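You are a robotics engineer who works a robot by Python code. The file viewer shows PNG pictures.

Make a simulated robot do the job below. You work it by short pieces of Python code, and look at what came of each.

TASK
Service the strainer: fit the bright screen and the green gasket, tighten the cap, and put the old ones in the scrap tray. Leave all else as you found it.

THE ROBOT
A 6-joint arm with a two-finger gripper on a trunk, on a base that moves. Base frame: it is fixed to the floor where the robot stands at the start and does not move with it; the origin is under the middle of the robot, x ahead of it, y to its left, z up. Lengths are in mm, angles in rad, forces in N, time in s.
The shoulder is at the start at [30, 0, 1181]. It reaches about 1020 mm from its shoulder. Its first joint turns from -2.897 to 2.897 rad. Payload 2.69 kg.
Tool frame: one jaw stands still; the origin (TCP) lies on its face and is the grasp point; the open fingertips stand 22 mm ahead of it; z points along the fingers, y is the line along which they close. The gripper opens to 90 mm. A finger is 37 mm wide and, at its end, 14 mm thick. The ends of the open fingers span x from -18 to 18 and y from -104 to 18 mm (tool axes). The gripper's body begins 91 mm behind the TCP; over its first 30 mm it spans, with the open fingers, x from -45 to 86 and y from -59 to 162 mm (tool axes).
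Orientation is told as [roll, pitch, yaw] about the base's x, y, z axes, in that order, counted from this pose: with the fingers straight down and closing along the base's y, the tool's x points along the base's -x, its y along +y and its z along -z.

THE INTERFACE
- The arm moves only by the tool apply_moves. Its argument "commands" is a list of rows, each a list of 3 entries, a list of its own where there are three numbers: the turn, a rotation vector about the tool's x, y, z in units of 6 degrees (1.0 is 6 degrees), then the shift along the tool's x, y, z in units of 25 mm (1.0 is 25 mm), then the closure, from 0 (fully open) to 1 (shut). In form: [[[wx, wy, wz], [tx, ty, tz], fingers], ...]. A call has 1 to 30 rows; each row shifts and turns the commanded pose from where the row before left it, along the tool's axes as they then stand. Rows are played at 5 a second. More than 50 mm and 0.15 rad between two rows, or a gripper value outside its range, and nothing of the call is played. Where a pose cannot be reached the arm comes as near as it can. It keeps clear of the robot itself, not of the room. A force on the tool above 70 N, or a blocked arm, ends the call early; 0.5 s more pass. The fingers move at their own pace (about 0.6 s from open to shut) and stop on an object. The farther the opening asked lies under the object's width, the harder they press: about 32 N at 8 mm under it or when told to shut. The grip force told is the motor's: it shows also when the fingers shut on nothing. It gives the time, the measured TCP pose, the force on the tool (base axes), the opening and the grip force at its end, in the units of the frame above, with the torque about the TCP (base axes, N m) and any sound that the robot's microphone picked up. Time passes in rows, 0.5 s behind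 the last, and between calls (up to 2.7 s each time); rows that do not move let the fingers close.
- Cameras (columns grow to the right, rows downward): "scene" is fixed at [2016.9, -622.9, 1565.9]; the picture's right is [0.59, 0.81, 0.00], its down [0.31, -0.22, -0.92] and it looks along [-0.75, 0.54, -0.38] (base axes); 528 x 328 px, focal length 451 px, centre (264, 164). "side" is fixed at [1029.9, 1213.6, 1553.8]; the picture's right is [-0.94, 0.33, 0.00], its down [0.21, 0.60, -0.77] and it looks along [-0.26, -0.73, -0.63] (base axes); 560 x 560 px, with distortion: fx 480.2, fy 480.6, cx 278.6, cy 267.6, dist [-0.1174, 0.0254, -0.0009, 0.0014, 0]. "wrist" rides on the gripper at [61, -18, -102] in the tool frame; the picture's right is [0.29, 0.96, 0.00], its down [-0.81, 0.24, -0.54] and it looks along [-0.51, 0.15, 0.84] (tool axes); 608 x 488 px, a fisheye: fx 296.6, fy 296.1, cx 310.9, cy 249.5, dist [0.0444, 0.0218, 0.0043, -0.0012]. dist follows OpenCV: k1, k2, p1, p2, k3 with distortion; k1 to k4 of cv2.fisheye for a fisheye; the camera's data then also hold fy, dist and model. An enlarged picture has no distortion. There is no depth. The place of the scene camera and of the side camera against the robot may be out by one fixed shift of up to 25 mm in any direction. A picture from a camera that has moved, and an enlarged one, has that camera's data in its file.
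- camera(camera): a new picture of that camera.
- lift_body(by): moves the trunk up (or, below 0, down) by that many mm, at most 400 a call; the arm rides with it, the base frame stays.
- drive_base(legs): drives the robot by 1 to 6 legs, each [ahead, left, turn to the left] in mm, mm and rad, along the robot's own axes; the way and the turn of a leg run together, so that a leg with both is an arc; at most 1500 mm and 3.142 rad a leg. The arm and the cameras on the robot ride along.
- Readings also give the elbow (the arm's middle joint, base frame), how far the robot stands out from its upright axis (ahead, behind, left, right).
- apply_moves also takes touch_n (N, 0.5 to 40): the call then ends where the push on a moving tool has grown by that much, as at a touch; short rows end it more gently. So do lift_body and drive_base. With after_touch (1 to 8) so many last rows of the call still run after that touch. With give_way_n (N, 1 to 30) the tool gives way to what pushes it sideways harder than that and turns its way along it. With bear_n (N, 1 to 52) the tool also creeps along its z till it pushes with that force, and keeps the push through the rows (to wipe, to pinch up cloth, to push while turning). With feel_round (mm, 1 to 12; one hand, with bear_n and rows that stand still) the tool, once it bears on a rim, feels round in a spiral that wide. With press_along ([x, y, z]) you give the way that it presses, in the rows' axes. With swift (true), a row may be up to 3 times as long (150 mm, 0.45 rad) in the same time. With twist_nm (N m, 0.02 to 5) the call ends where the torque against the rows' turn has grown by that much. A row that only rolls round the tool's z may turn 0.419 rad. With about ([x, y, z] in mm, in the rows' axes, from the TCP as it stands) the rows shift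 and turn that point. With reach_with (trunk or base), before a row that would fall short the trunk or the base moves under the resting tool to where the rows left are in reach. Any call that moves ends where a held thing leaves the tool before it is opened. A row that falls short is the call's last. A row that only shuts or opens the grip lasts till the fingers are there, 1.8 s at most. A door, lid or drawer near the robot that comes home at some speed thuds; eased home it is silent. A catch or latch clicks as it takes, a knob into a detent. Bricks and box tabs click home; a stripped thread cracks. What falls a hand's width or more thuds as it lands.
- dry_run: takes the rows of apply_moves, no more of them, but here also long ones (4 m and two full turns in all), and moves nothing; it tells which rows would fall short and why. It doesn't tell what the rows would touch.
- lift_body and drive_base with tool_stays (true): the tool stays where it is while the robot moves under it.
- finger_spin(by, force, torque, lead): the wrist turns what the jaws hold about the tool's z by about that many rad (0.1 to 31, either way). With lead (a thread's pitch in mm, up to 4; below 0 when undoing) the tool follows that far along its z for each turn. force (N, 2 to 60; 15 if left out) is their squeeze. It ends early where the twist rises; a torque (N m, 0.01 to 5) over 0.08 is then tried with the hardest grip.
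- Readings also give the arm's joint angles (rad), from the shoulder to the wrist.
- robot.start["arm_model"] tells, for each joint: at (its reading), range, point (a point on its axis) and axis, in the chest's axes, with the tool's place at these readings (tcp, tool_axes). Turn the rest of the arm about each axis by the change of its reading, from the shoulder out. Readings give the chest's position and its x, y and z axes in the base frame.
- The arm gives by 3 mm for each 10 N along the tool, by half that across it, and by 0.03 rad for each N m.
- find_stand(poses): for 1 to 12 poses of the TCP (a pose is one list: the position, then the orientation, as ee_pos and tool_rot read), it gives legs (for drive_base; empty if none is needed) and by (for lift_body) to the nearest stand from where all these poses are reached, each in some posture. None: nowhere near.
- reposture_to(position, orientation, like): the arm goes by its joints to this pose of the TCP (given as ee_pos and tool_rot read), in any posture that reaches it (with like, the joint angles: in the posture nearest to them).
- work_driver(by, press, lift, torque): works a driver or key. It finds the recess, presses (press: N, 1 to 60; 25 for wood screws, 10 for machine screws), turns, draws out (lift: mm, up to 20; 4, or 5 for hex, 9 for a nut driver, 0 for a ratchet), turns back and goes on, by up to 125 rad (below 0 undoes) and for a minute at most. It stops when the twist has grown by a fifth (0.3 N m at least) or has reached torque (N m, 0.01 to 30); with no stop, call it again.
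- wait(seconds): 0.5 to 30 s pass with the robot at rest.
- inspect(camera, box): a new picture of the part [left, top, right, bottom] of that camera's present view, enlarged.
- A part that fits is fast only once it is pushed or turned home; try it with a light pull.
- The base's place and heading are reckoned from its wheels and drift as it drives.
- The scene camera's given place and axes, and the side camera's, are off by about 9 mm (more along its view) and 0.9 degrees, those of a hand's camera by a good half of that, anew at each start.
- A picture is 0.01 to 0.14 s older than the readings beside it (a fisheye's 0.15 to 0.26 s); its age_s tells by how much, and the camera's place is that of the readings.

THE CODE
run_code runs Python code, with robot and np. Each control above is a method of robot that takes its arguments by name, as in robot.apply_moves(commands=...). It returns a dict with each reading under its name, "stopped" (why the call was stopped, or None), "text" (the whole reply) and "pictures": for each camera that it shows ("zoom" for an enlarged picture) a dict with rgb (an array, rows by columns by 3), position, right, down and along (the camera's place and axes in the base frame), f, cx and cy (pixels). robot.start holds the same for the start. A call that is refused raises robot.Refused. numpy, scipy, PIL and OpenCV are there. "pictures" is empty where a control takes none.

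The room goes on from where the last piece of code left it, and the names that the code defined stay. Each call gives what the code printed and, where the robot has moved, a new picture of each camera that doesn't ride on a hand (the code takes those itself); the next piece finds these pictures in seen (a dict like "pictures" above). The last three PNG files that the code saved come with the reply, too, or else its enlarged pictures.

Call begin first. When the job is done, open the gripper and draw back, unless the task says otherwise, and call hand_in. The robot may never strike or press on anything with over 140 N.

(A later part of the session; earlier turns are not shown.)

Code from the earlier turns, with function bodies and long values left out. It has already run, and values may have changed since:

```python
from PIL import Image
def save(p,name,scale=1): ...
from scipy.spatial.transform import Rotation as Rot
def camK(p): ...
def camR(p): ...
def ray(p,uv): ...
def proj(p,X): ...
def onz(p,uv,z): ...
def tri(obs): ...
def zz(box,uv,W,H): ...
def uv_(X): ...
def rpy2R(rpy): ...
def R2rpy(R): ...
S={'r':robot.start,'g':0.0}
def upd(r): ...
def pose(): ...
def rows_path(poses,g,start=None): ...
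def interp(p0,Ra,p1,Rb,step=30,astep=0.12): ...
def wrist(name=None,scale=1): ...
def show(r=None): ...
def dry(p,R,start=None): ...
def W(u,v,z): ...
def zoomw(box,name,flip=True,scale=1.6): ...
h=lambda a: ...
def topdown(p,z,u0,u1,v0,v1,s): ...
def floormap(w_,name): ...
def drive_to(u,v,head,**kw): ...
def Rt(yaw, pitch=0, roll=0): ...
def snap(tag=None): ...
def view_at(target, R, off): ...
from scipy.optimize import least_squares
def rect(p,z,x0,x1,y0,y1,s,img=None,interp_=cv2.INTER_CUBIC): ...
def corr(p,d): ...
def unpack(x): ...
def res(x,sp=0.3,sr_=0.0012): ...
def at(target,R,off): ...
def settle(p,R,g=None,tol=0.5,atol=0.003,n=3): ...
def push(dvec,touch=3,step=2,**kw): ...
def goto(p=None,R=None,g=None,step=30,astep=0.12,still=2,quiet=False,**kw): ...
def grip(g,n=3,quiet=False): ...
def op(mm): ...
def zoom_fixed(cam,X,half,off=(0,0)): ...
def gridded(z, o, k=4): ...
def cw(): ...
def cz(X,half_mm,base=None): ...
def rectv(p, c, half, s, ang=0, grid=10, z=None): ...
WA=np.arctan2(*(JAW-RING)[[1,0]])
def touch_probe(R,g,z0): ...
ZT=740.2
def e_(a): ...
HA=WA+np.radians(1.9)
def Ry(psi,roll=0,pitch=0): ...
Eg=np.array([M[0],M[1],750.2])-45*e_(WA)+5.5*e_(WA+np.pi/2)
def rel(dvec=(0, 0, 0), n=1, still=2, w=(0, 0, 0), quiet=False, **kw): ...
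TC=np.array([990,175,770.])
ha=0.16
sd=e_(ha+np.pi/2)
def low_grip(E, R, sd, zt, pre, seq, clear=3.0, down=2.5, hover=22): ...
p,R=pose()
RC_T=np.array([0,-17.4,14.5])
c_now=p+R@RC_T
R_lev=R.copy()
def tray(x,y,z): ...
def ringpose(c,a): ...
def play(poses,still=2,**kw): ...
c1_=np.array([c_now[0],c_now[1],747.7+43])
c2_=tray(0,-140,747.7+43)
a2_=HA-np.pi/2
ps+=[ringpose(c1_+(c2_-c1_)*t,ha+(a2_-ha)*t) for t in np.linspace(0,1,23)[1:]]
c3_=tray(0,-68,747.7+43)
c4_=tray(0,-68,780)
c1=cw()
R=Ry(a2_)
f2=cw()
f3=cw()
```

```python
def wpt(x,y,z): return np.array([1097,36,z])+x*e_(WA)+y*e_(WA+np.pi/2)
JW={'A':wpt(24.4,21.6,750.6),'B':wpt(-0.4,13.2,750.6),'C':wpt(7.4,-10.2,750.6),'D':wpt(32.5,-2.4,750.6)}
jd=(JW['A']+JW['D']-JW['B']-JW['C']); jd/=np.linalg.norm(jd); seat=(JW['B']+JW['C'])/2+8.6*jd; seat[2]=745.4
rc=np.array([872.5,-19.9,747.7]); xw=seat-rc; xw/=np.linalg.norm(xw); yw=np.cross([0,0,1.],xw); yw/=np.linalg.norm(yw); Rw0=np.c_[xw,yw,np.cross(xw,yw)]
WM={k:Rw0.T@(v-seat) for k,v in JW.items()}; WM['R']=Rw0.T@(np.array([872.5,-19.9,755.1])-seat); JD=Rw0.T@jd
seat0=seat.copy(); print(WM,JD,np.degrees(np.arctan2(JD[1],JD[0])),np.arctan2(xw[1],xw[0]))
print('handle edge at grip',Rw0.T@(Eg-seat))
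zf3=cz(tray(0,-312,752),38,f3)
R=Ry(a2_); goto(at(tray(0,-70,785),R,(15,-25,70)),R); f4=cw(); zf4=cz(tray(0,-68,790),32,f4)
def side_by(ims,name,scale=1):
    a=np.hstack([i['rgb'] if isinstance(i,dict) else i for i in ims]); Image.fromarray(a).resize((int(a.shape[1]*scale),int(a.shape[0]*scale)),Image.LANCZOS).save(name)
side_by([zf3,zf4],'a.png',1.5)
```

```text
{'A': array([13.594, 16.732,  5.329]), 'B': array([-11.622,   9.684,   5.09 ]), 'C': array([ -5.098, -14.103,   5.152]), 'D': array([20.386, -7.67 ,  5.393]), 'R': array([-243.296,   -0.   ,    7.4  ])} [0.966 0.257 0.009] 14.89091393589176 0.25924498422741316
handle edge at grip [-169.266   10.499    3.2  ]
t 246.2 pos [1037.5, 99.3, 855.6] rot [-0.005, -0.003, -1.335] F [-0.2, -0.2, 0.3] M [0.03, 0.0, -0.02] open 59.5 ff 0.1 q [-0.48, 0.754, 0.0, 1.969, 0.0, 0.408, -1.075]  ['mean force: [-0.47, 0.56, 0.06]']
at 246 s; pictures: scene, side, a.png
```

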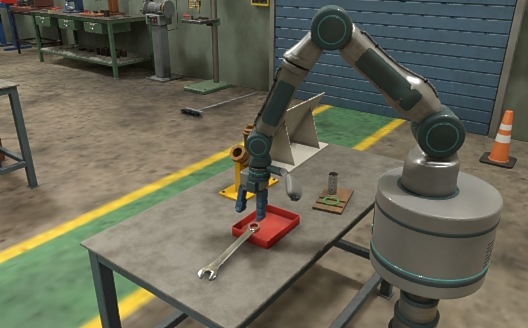

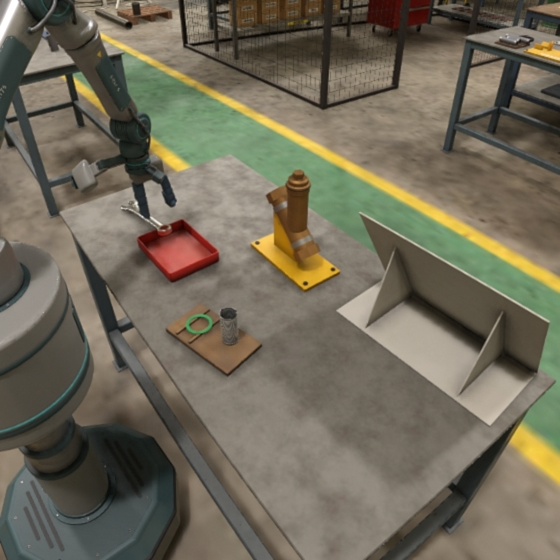

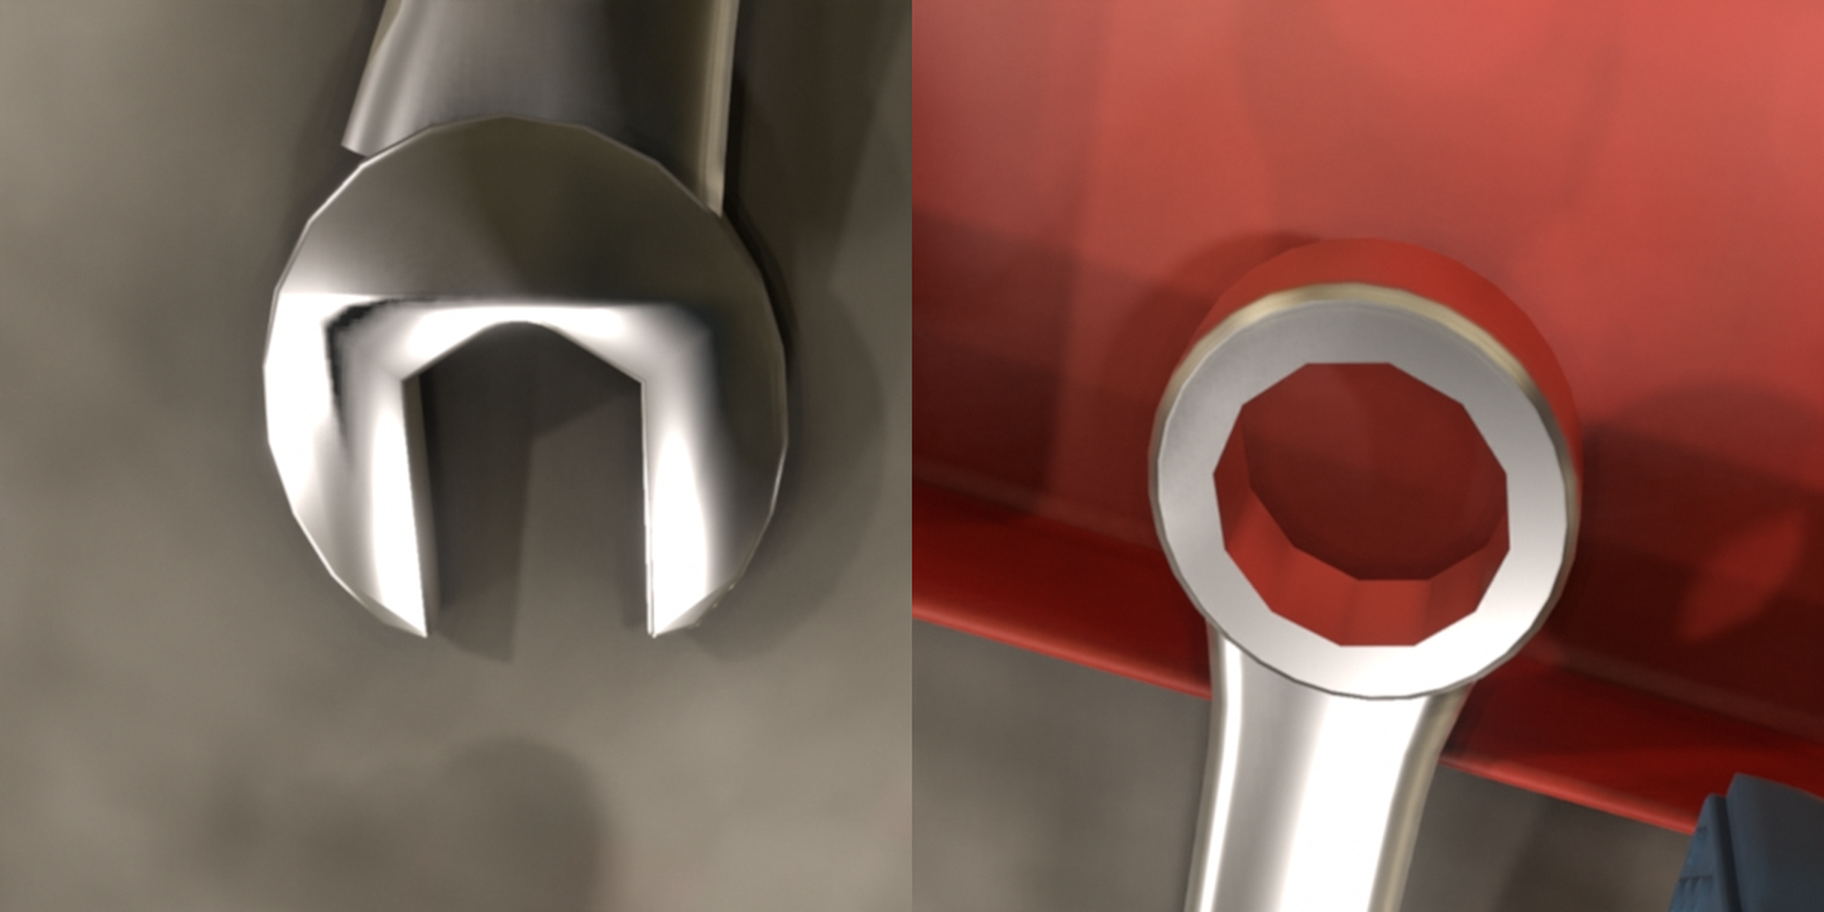

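```python
ja=np.radians(15); JD=e_(ja); JN=e_(ja+np.pi/2)
WM={'A':17.5*JD+12.4*JN+[0,0,5.2],'B':-8.7*JD+12.4*JN+[0,0,5.2],'C':-8.7*JD-12.4*JN+[0,0,5.2],'D':17.5*JD-12.4*JN+[0,0,5.2],'R':np.array([-243.3,0,7.4])}
RV=np.array([WM['R']+13.9*e_(k*np.pi/6) for k in range(12)])
def px(uv,scale=1.5,ox=0): return (np.array(uv,float)-[ox,0]+0.5)/scale-0.5
def fit_wrench(obs,p0,R0_,prior=None):
    # obs: (picture, model point or 'ring', pixel)
    def f(x):
        Rr=Rot.from_rotvec(x[3:]).as_matrix()@R0_; o=[]
        for pic,m,uv in obs:
            mm_per=np.linalg.norm(x[:3]-pic['position'])/pic['f']
            if isinstance(m,str):
                e=proj(pic,RV@Rr.T+x[:3])-uv; o.append(e[np.linalg.norm(e,axis=1).argmin()]*mm_per)
            else: o.append((proj(pic,Rr@m+x[:3])-uv)*mm_per)
        if prior: o.append(prior(x[:3],Rr))
        return np.concatenate(o)
    s_=least_squares(f,np.r_[p0,0,0,0],x_scale=[1,1,1,.01,.01,.01]); Rr=Rot.from_rotvec(s_.x[3:]).as_matrix()@R0_
    print('rms',np.sqrt(np.mean(s_.fun**2)).round(2),'seat',s_.x[:3],'ypr',Rot.from_matrix(Rr).as_euler('ZYX')); return s_.x[:3],Rr
obs=[(zf3,WM['C'],px((403,381))),(zf3,WM['D'],px((427,636))),(zf3,WM['B'],px((642,381))),(zf3,WM['A'],px((653,636)))]
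rv=[(1308,363),(1389,363),(1462,403),(1506,472),(1509,549),(1477,612),(1415,645),(1341,645),(1272,610),(1225,547),(1214,474),(1242,405)]
obs+=[(zf4,'ring',px(u,1.5,912)) for u in rv]
obs+=[(f2,WM['R'],px((483,13)))][:0]
R0_=Rot.from_euler('ZYX',[a2_,0.14,0]).as_matrix(); p0=onz(zf4,px(np.mean(rv,0),1.5,912),791)-R0_@WM['R']
Wp,WR=fit_wrench(obs,p0,R0_)
print([ (Wp+WR@(WM[k]-[0,0,10.4]))[2] for k in 'AD'], Wp+WR@WM['R'])
Wp,WR=fit_wrench(obs,Wp,WR,prior=lambda p,R:np.array([2*((p+R@(WM['D']-[0,0,10.4]))[2]-ZT),20*R[2,1]]))
print(Wp+WR@WM['R'],Wp+WR@[-213,0,-3.5])
```

```text
rms 0.52 seat [1066.304 -123.169  742.634] ypr [-1.308  0.175 -0.025]
[np.float64(734.7346257630977), np.float64(734.1988738736688)] [1004.459  106.975  792.216]
rms 0.7 seat [1066.416 -122.7    748.12 ] ypr [-1.307  0.165 -0.025]
[1004.441  107.893  795.402] [1011.49    80.693  779.674]
at 246 s; pictures: none, as the robot has not moved
```

```python
WR=Rot.from_euler('ZYX',[-1.307,0.148,0]).as_matrix(); ringc=np.array([1004.45,107.2,791.5])-WR@[0,0,7.4]; Wp=ringc+WR@[243.3,0,0]; print(Wp)
RT=WR@np.diag([-1.,1,-1])   # tool axes aligned with the wrench
G=Wp+WR@[-178,0,0]; print(G)
pw=at(G+WR@[0,0,3.5+30],RT,(0,7,22)); goto(pw,RT,g=op(34))
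pw=at(G+WR@[0,0,3.5+8],RT,(0,7,22)); goto(pw,RT)
r=push(-WR[:,2]*16,touch=2.5,step=0.7); upd(robot.wait(seconds=0.5)); show()
p,R=pose(); htop=(WR.T@(p+R@[0,7,22]-G)); print('tip in wrench frame',htop)
rel(WR[:,2]*8,2)
```

```text
[1066.912 -124.062  748.304]
[1021.006   45.902  774.552]
t 247.3 pos [1015.4, 37.0, 828.5] rot [0.002, 0.15, -1.311] F [-0.1, -0.7, -0.4] M [-0.04, 0.0, 0.02] open 33.9 ff 0.0 q [-0.586, 0.922, 0.0, 1.677, -0.208, 0.634, -0.817]  ['mean force: [-0.35, -0.19, -0.19]']
t 248.0 pos [1014.5, 42.1, 806.0] rot [-0.005, 0.145, -1.302] F [-0.6, 0.0, 0.3] M [0.0, 0.01, 0.01] open 33.9 ff 0.0 q [-0.585, 0.956, 0.0, 1.684, -0.227, 0.585, -0.808]  ['mean force: [-0.68, -0.18, -0.6]']
t 251.8 pos [1015.3, 40.6, 798.8] rot [-0.005, 0.145, -1.302] F [0.9, 0.0, 1.4] M [0.04, 0.01, 0.0] open 33.9 ff 0.0 q [-0.585, 0.976, 0.0, 1.676, -0.229, 0.576, -0.803] STOP: stopped in row 16: the force on the tool changed by as much as was asked; the commanded pose now lies on the row's line, as far along as the tool got ["stopped in row 16: the force on the tool changed by as much as was asked; the commanded pose now lies on the row's line, as far along as the tool got"]
t 252.3 pos [1016.1, 41.0, 798.0] rot [-0.005, 0.145, -1.302] F [-0.1, -0.1, 0.2] M [-0.04, 0.01, 0.01] open 33.9 ff 0.0 q [-0.585, 0.972, 0.0, 1.681, -0.23, 0.572, -0.805]  ['mean force: [0.34, 0.26, 0.85]']
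tip in wrench frame [-0.011  0.859  1.661]
t 253.2 pos [1016.0, 40.5, 807.9] rot [-0.005, 0.145, -1.302] F [0.1, 0.9, -0.3] M [-0.02, 0.03, -0.01] open 33.9 ff 0.0 q [-0.585, 0.956, 0.0, 1.684, -0.225, 0.585, -0.808]  ['mean force: [0.14, 0.14, -0.14]']
at 253 s; pictures: scene, side
```

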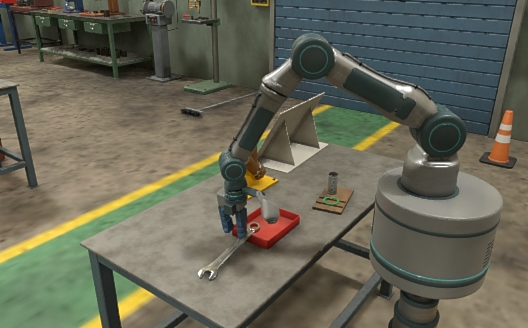

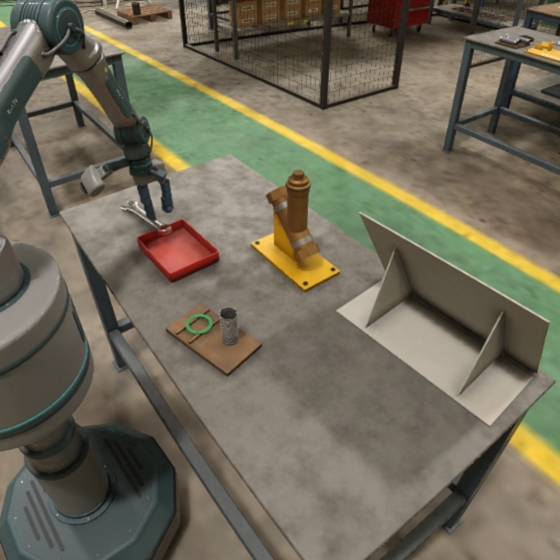

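```python
G2=G+WR@[0,0,-1.2]
pw=at(G2+WR@[0,11.5+4,30],RT,(0,0,5.0)); goto(pw,RT,g=op(34))
pw=at(G2+WR@[0,11.5+4,0],RT,(0,0,5.0)); goto(pw,RT,step=4,touch_n=4); settle(pw,RT,n=2)
p,R=pose(); off=WR.T@(p+R@[0,0,5.0]-G2); print(off)
rel(WR@[0,11.5-off[1],-off[2]],3)
for mm in (27,23.5,20,16,12): grip(op(mm),3)
c0=cw(); save(c0,'a.png',2)
save(zoom_fixed('scene',G2,26,off=(3,0)),'c.png',2.5)
save(zoom_fixed('side',G2,30,off=(0,3)),'b.png',1.5)
```

```text
t 254.0 pos [1036.9, 43.4, 806.6] rot [0.005, 0.151, -1.311] F [0.6, -0.1, -0.5] M [-0.01, 0.02, 0.0] open 33.9 ff 0.1 q [-0.609, 0.942, 0.0, 1.731, -0.229, 0.565, -0.771]  ['mean force: [0.72, 0.11, -0.15]']
t 256.1 pos [1034.6, 50.0, 779.8] rot [0.0, 0.149, -1.301] F [0.3, 0.4, -0.3] M [0.0, 0.0, -0.02] open 33.9 ff 0.1 q [-0.602, 0.988, 0.0, 1.731, -0.251, 0.515, -0.759]  ['mean force: [0.3, -0.24, 0.37]']
[ 0.39  15.295 -0.254]
t 258.2 pos [1032.3, 48.3, 779.1] rot [0.002, 0.15, -1.31] F [0.4, -0.1, -0.3] M [0.01, 0.01, 0.02] open 33.9 ff 0.1 q [-0.6, 0.998, 0.0, 1.714, -0.246, 0.527, -0.757]  ['mean force: [0.48, 0.1, -0.11]']
t 259.2 pos [1032.6, 47.3, 779.4] rot [0.005, 0.151, -1.305] F [-0.5, 0.1, -0.3] M [0.01, 0.03, 0.02] open 26.5 ff 0.1 q [-0.6, 0.997, 0.0, 1.712, -0.246, 0.531, -0.764]  ['mean force: [-0.01, 0.2, 0.06]']
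t 260.0 pos [1032.6, 46.9, 780.0] rot [0.005, 0.151, -1.305] F [1.7, 0.4, -0.6] M [-0.02, 0.02, -0.06] open 24.2 ff 2.0 q [-0.6, 0.998, 0.0, 1.71, -0.246, 0.532, -0.764]  ['mean force: [0.01, -0.15, 0.04]']
t 261.2 pos [1034.5, 48.8, 778.3] rot [0.007, 0.154, -1.305] F [0.7, 0.0, 0.6] M [-0.06, -0.03, 0.0] open 23.0 ff 13.2 q [-0.6, 0.998, 0.0, 1.71, -0.244, 0.534, -0.764]  ['mean force: [-0.31, -0.08, 0.56]']
t 262.6 pos [1034.7, 48.7, 778.2] rot [0.003, 0.152, -1.309] F [0.2, -0.4, 1.0] M [0.07, -0.04, 0.02] open 23.1 ff 31.0 q [-0.602, 0.997, 0.0, 1.716, -0.251, 0.525, -0.757]  ['mean force: [-0.13, -0.04, -0.04]']
t 263.4 pos [1034.7, 48.7, 778.2] rot [0.003, 0.152, -1.309] F [0.4, 0.0, -0.2] M [0.1, -0.01, 0.02] open 23.1 ff 31.0 q [-0.602, 0.997, 0.0, 1.716, -0.251, 0.525, -0.757]  ['mean force: [0.15, 0.41, -0.25]']
at 263 s; pictures: scene, side, a.png, c.png, b.png
```

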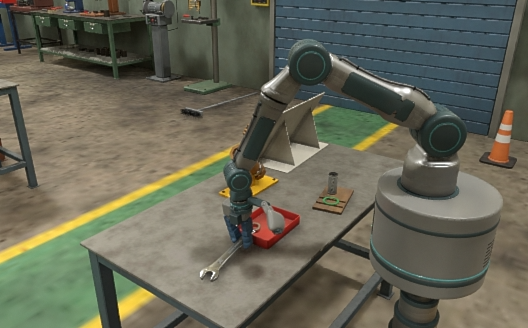

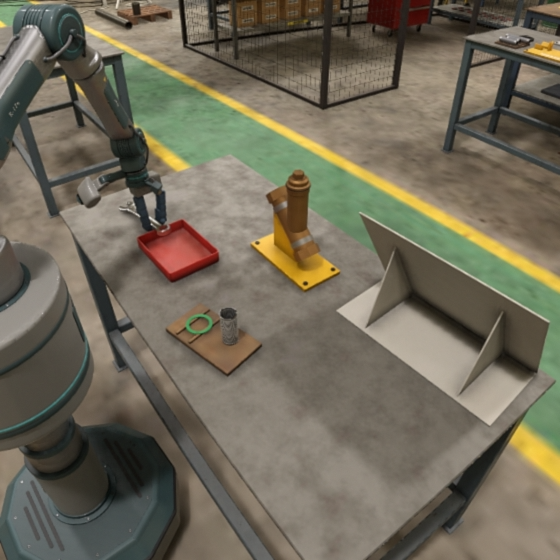

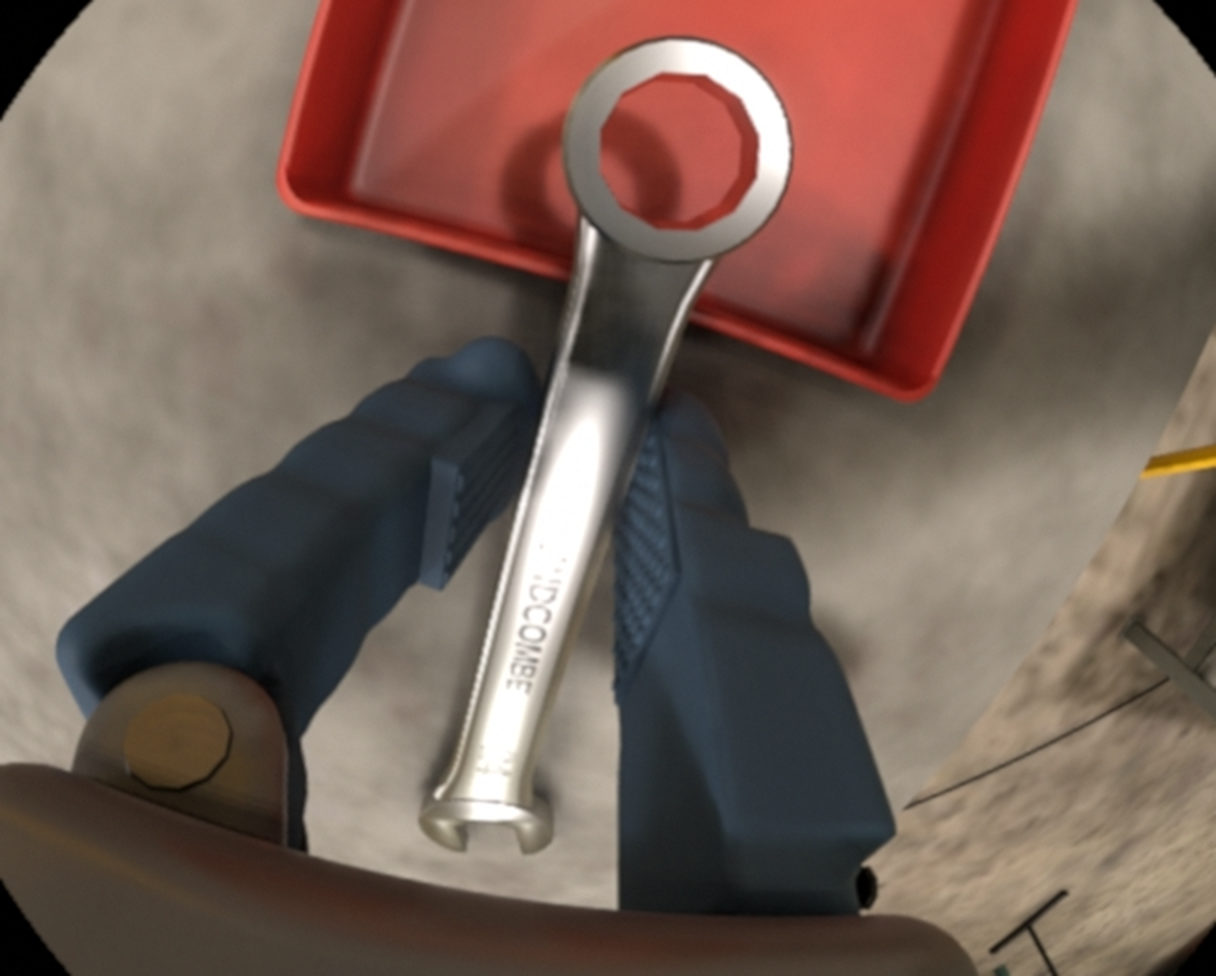

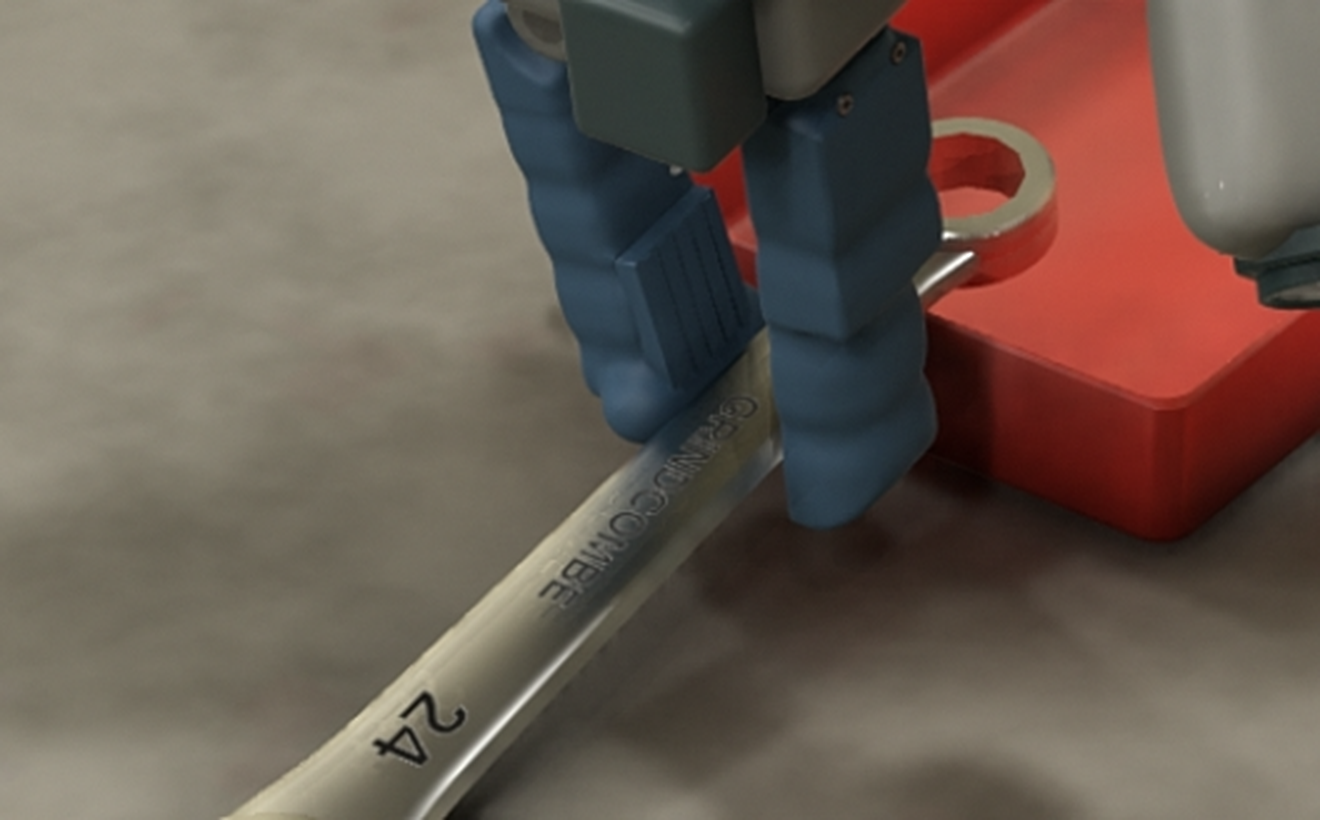

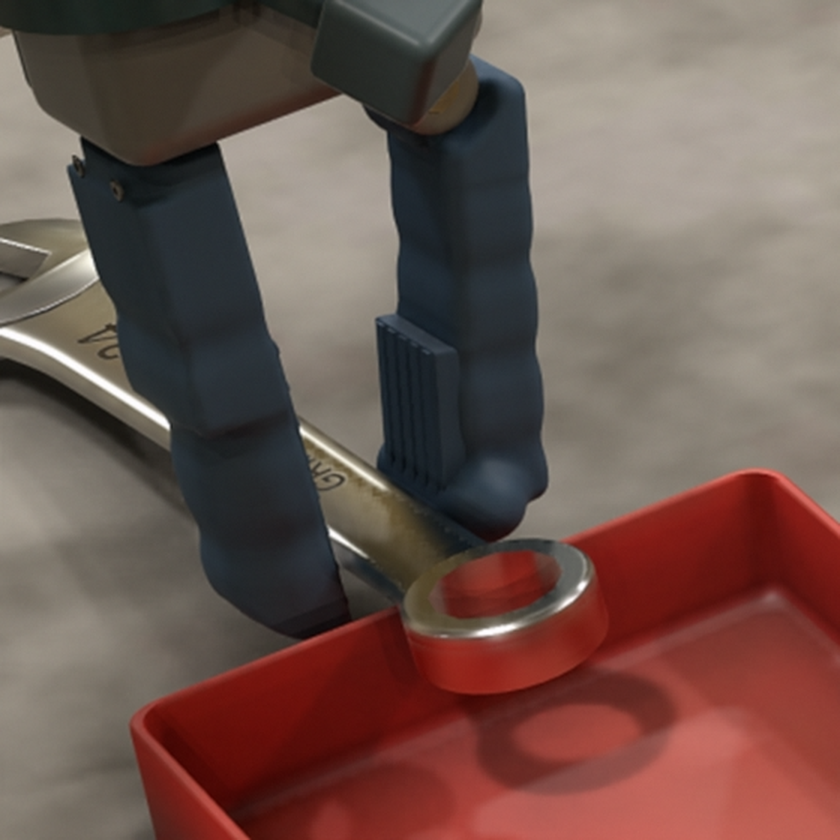

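```python
WDEEP=pose()
def zbox(box,base=None):
    base=base or cw(); raw=base['raw']
    z=dict(robot.inspect(camera='wrist',box=box)['pictures']['zoom'])
    Q=camR(base).T@camR(raw); z['position']=np.array(z['position'],float)+base['position']-raw['position']
    for k in('right','down','along'): z[k]=Q@np.array(z[k],float)
    z['tcp'],z['R']=base['tcp'],base['R']; return z
JB=[194,360,294,460]; RB=[270,5,410,145]
j0=zbox(JB,c0); r0=zbox(RB,c0)
rel([0,0,9],4,still=3); j1=zbox(JB)
upd(robot.wait(seconds=12)); show(); c2=cw(); j2=zbox(JB,c2); r2=zbox(RB,c2)
side_by([j0,j1,j2],'a.png'); side_by([r0,r2],'b.png')
```

```text
t 264.9 pos [1031.9, 46.3, 789.0] rot [0.002, 0.154, -1.306] F [0.2, -0.6, -2.9] M [0.18, 0.0, 0.02] open 23.1 ff 31.1 q [-0.602, 0.977, 0.0, 1.716, -0.248, 0.545, -0.761]  ['mean force: [0.07, 0.06, -2.83]']
t 276.9 pos [1031.9, 46.3, 789.0] rot [0.002, 0.153, -1.306] F [-0.1, -0.1, -2.4] M [0.2, 0.02, 0.01] open 23.1 ff 31.1 q [-0.602, 0.979, 0.0, 1.716, -0.248, 0.545, -0.761]  ['mean force: [0.0, 0.01, -2.8]']
at 277 s; pictures: scene, side, a.png, b.png
```

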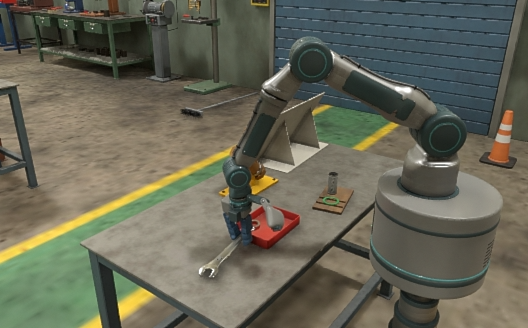

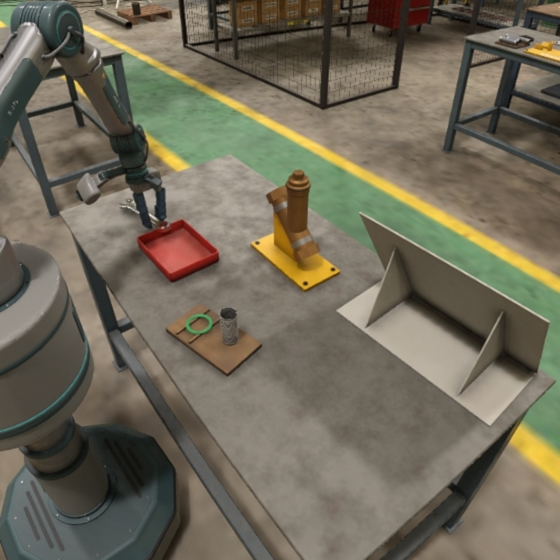

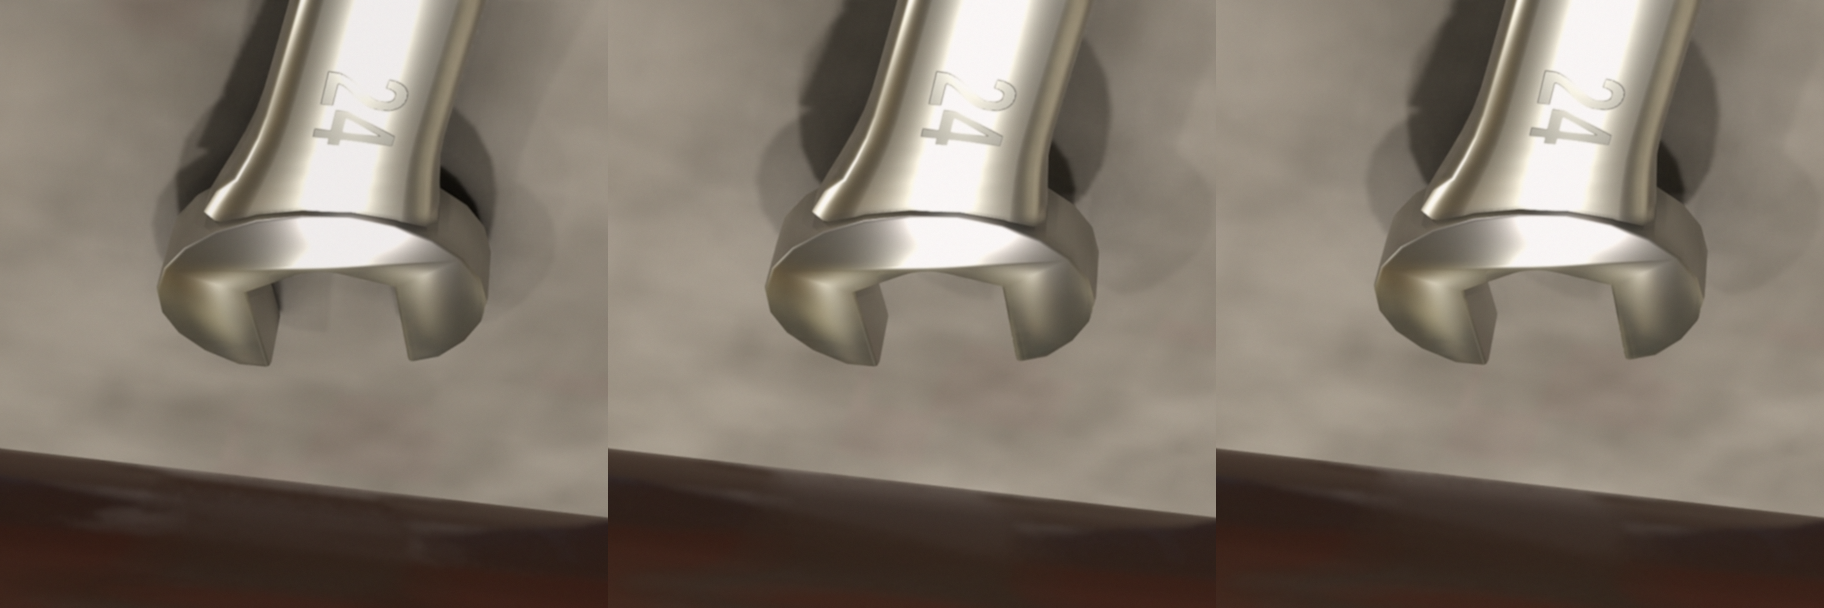

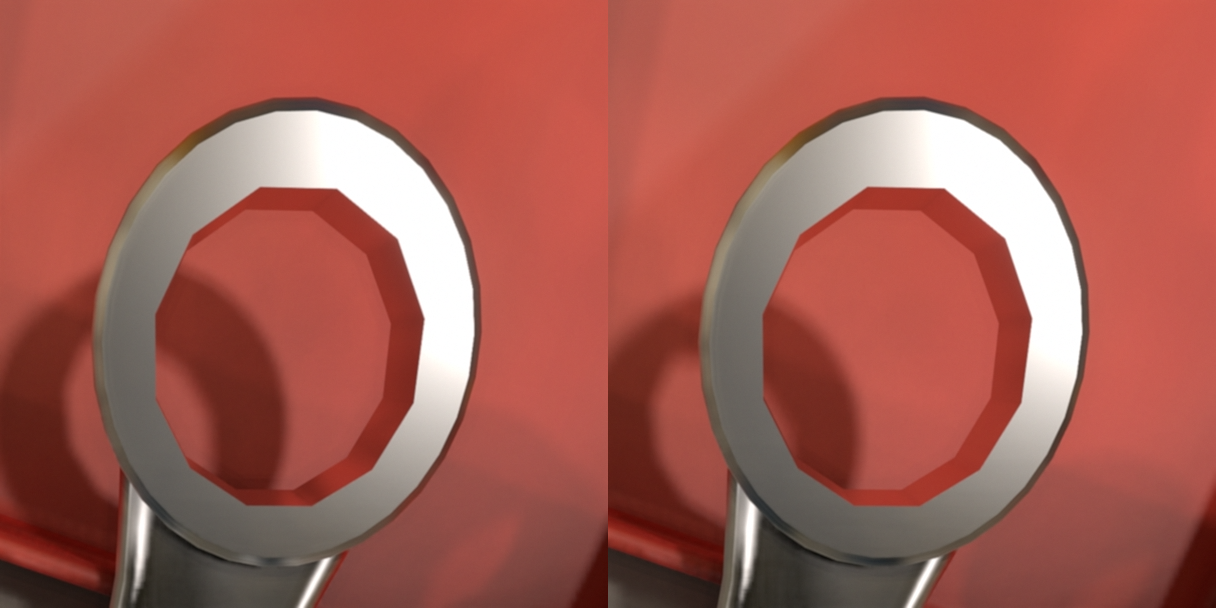

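```python
def inhand(jz,jpts,rz,rpts,rbot=()):
    p,R=jz['tcp'],jz['R']
    obs=[(jz,WM[k],np.array(u,float)) for k,u in jpts.items()]+[(rz,'ring',np.array(u,float)) for u in rpts]
    R0_=R@np.diag([-1.,1,-1]); p0=p+R@[-178,-11.5,5]
    def prior(pw,Rw):
        o=[]
        for u in rbot:
            e=proj(rz,(RV-[0,0,14.8])@Rw.T+pw)-u; o.append(e[np.linalg.norm(e,axis=1).argmin()]*0.09)
        g=R.T@(pw+Rw@[-178,11.5,0]-p); o.append([0.5*g[1]])
        return np.concatenate(o)
    pw,Rw=fit_wrench(obs,p0,R0_,prior)
    ph,Rh=R.T@(pw-p),R.T@Rw
    print('in hand',ph,Rot.from_matrix(np.diag([-1.,1,-1])@Rh).as_euler('ZYX'),'grip pt',ph+Rh@[-178,0,0]); return ph,Rh
PH,RH=inhand(j2,{'C':(247,291),'D':(268,364),'B':(394,286),'A':(410,358)},r2,[(260,187),(337,189),(397,239),(424,319),(413,402),(371,468),(311,505),(246,505),(190,465),(155,397),(155,315),(192,235)],[(313,211),(368,254),(391,323),(381,395),(345,452),(293,487)])
p,R=WDEEP; print('at pick',p+R@PH,Wp)
z=robot.inspect(camera='scene',box=[226,118,274,148])['pictures']['zoom']; save(z,'a.png',3); ZCAP=z; print(z['f'],z['rgb'].shape)
z=robot.inspect(camera='side',box=[272,162,324,214])['pictures']['zoom']; save(z,'b.png',2); ZCAP2=z; print(z['f'])
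```

```text
rms 0.25 seat [1069.799 -123.176  756.131] ypr [-1.288  0.151 -0.028]
in hand [-176.47    -7.788    6.029] [ 0.017 -0.002 -0.033] grip pt [  1.502 -10.883   6.304]
at pick [1072.105 -120.918  745.497] [1066.912 -124.062  748.304]
4926.4 (328, 528, 3)
5124.7
at 277 s; pictures: a.png, b.png
```

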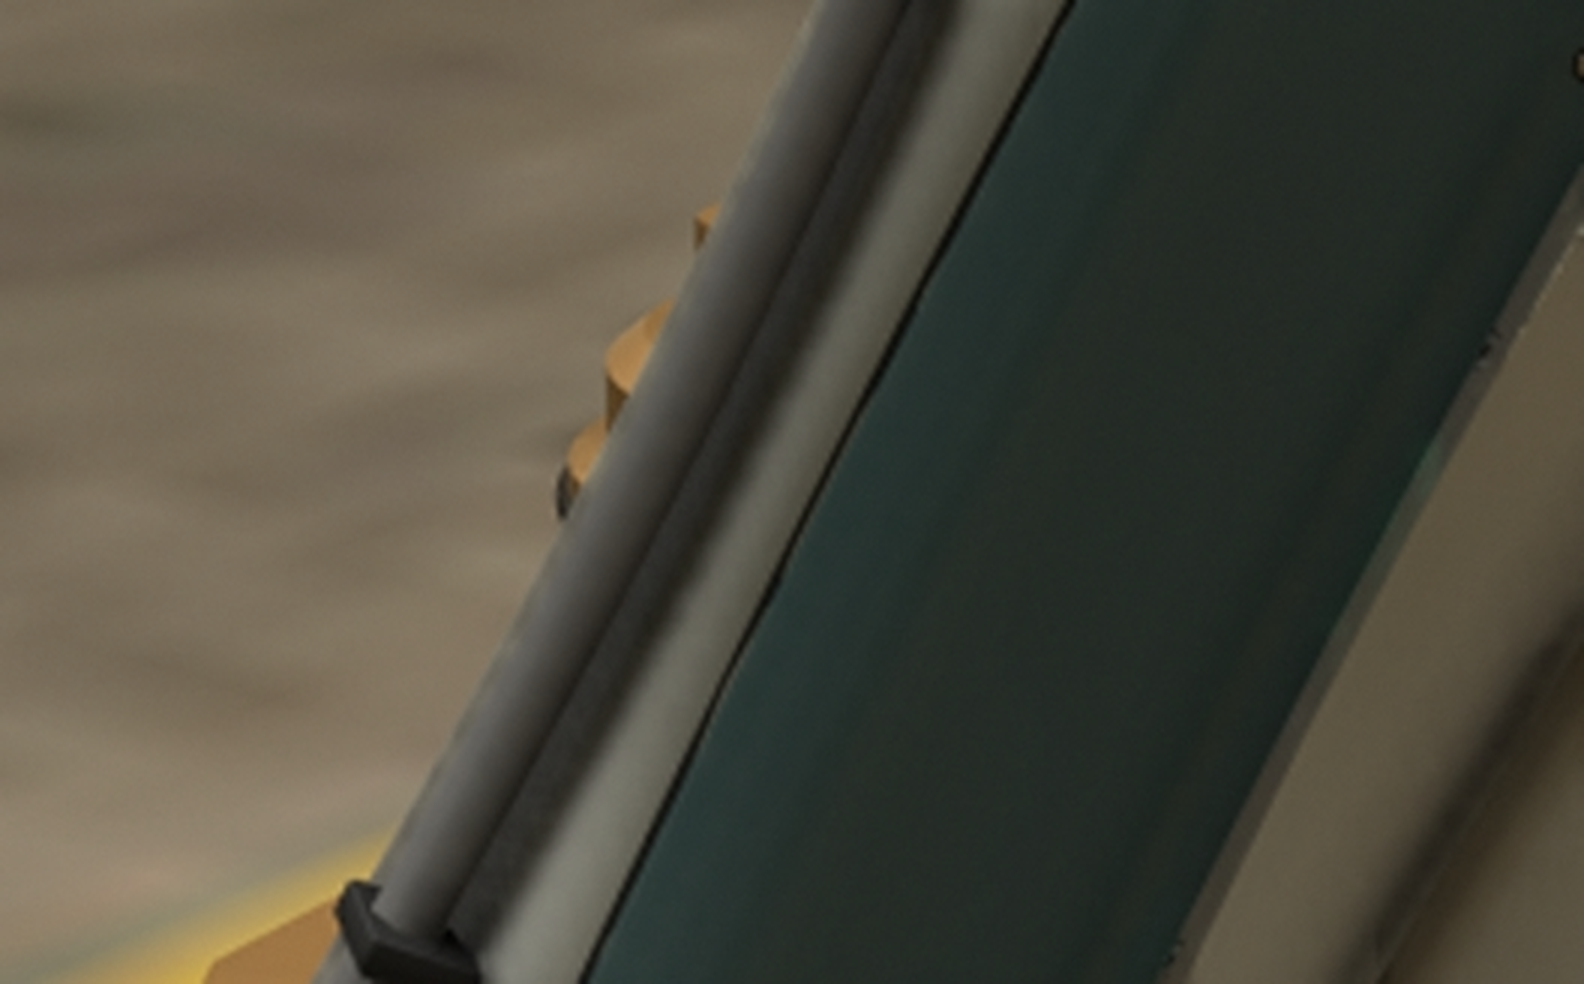

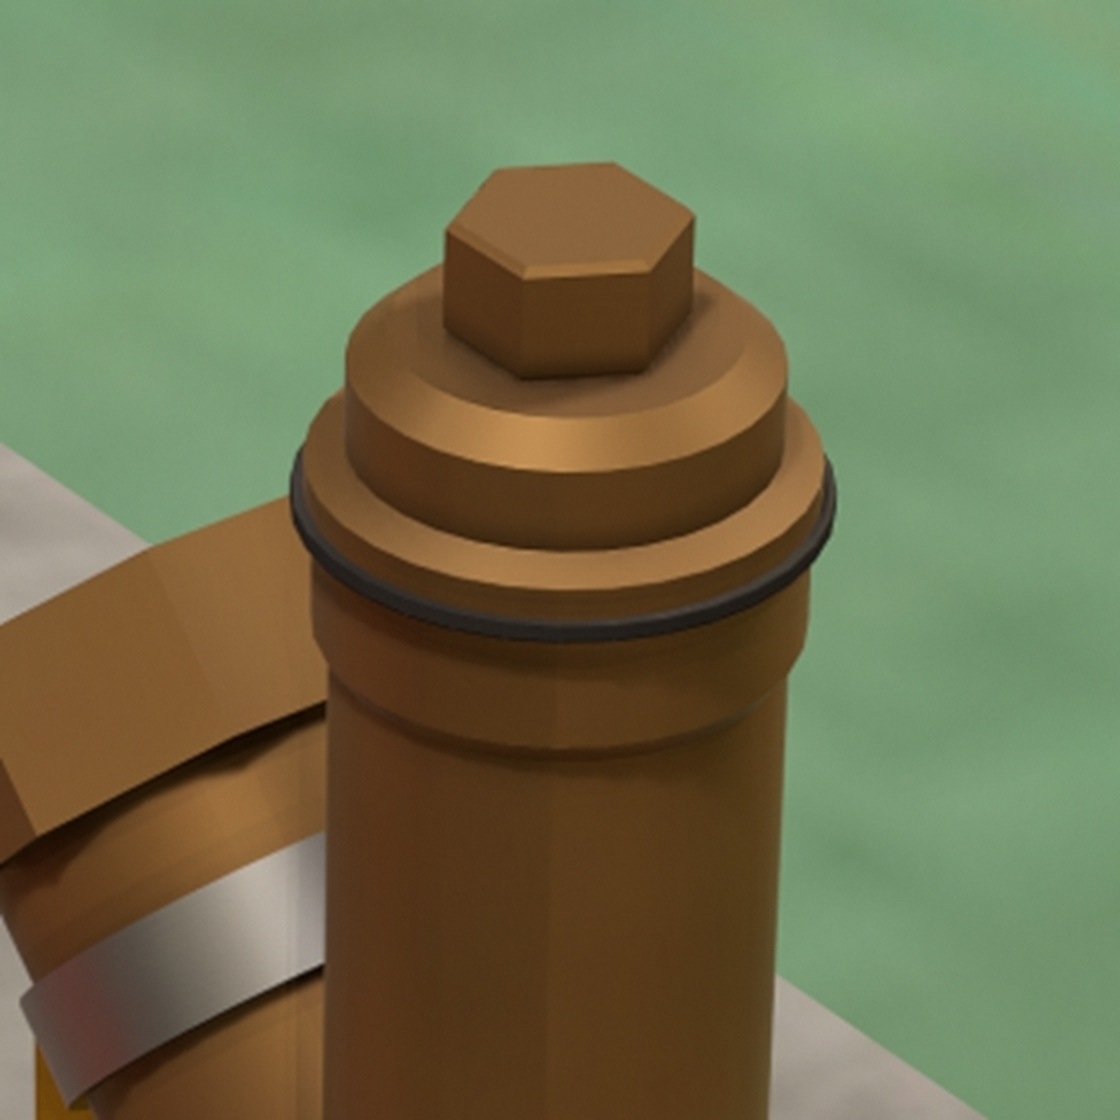

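```python
CAP=np.array([708.9,345.0,1010.7]); HEXA=-0.325
RH=np.diag([-1.,1,-1])@Rot.from_euler('ZYX',[0.017,-0.002,-0.015]).as_matrix()
def wr_pose(seat,dang):
    Rw=Rot.from_rotvec([0,0,dang-ja]).as_matrix(); R=Rw@RH.T; return np.array(seat,float)-R@PH,R
def wr_now():
    p,R=pose(); Rw=R@RH; d_=Rw@JD; return p+R@PH,np.arctan2(d_[1],d_[0])%(2*np.pi),Rot.from_matrix(Rw).as_euler('ZYX')[1:]
goto(pose()[0]+[0,0,60],step=10)
goto([1020,120,1075],Ry(-1.33),step=20,astep=0.05)
DA=HEXA+np.pi
p1,R1=wr_pose(CAP-60*e_(DA)+[0,0,50],DA)
goto([950,200,1075],Rt(0),step=20,astep=0.08)
goto(p1,R1,step=15,astep=0.08)
p1,R1=wr_pose(CAP-45*e_(DA)+[0,0,-7],DA); goto(p1,R1,step=8); settle(p1,R1,n=2); print(wr_now())
c0=cw(); j3=zbox([184,360,304,480],c0); save(j3,'a.png',1.6)
ZS=[226,115,290,155]; ZD=[252,150,322,220]
def fixed_pair(bs=ZS,bd=ZD):
    save(robot.inspect(camera='scene',box=bs)['pictures']['zoom'],'b.png',2); save(robot.inspect(camera='side',box=bd)['pictures']['zoom'],'c.png',1.6)
fixed_pair()
```

```text
t 278.6 pos [1031.0, 48.4, 849.6] rot [0.006, 0.151, -1.307] F [-1.3, -0.1, -2.8] M [0.18, 0.0, -0.02] open 23.1 ff 31.0 q [-0.597, 0.855, 0.0, 1.756, -0.208, 0.628, -0.808]  ['mean force: [0.05, 0.29, -2.46]']
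t 282.2 pos [1023.6, 120.3, 1070.9] rot [-0.004, 0.001, -1.327] F [0.0, 0.1, -3.1] M [0.19, 0.03, 0.01] open 23.1 ff 31.4 q [-0.428, 0.358, 0.0, 1.908, -0.002, 0.873, -1.134]  ['mean force: [0.21, 0.07, -2.55]']
t 286.7 pos [949.3, 198.5, 1075.9] rot [0.003, 0.004, -2.891] F [0.3, -0.4, -2.6] M [-0.02, -0.18, -0.02] open 23.1 ff 30.6 q [-0.216, 0.391, 0.0, 1.834, 0.005, 0.915, 0.216]  ['mean force: [-0.2, -0.3, -2.68]']
t 289.4 pos [906.5, 220.7, 1066.1] rot [0.018, -0.004, 2.542] F [0.5, 0.7, -1.7] M [-0.16, -0.13, -0.01] open 23.1 ff 30.8 q [-0.145, 0.456, 0.0, 1.758, 0.009, 0.909, 0.991]  ['mean force: [-0.43, -0.03, -2.85]']
t 291.6 pos [892.0, 224.0, 1013.4] rot [0.017, 0.004, 2.534] F [0.3, -0.1, -2.6] M [-0.13, -0.15, 0.01] open 23.1 ff 30.8 q [-0.126, 0.557, 0.0, 1.758, 0.016, 0.812, 0.976]  ['mean force: [0.13, 0.12, -2.9]']
(array([ 751.297,  330.044, 1004.087]), np.float64(2.821776133963318), array([-0.   , -0.011]))
at 293 s; pictures: scene, side, a.png, b.png, c.png
```

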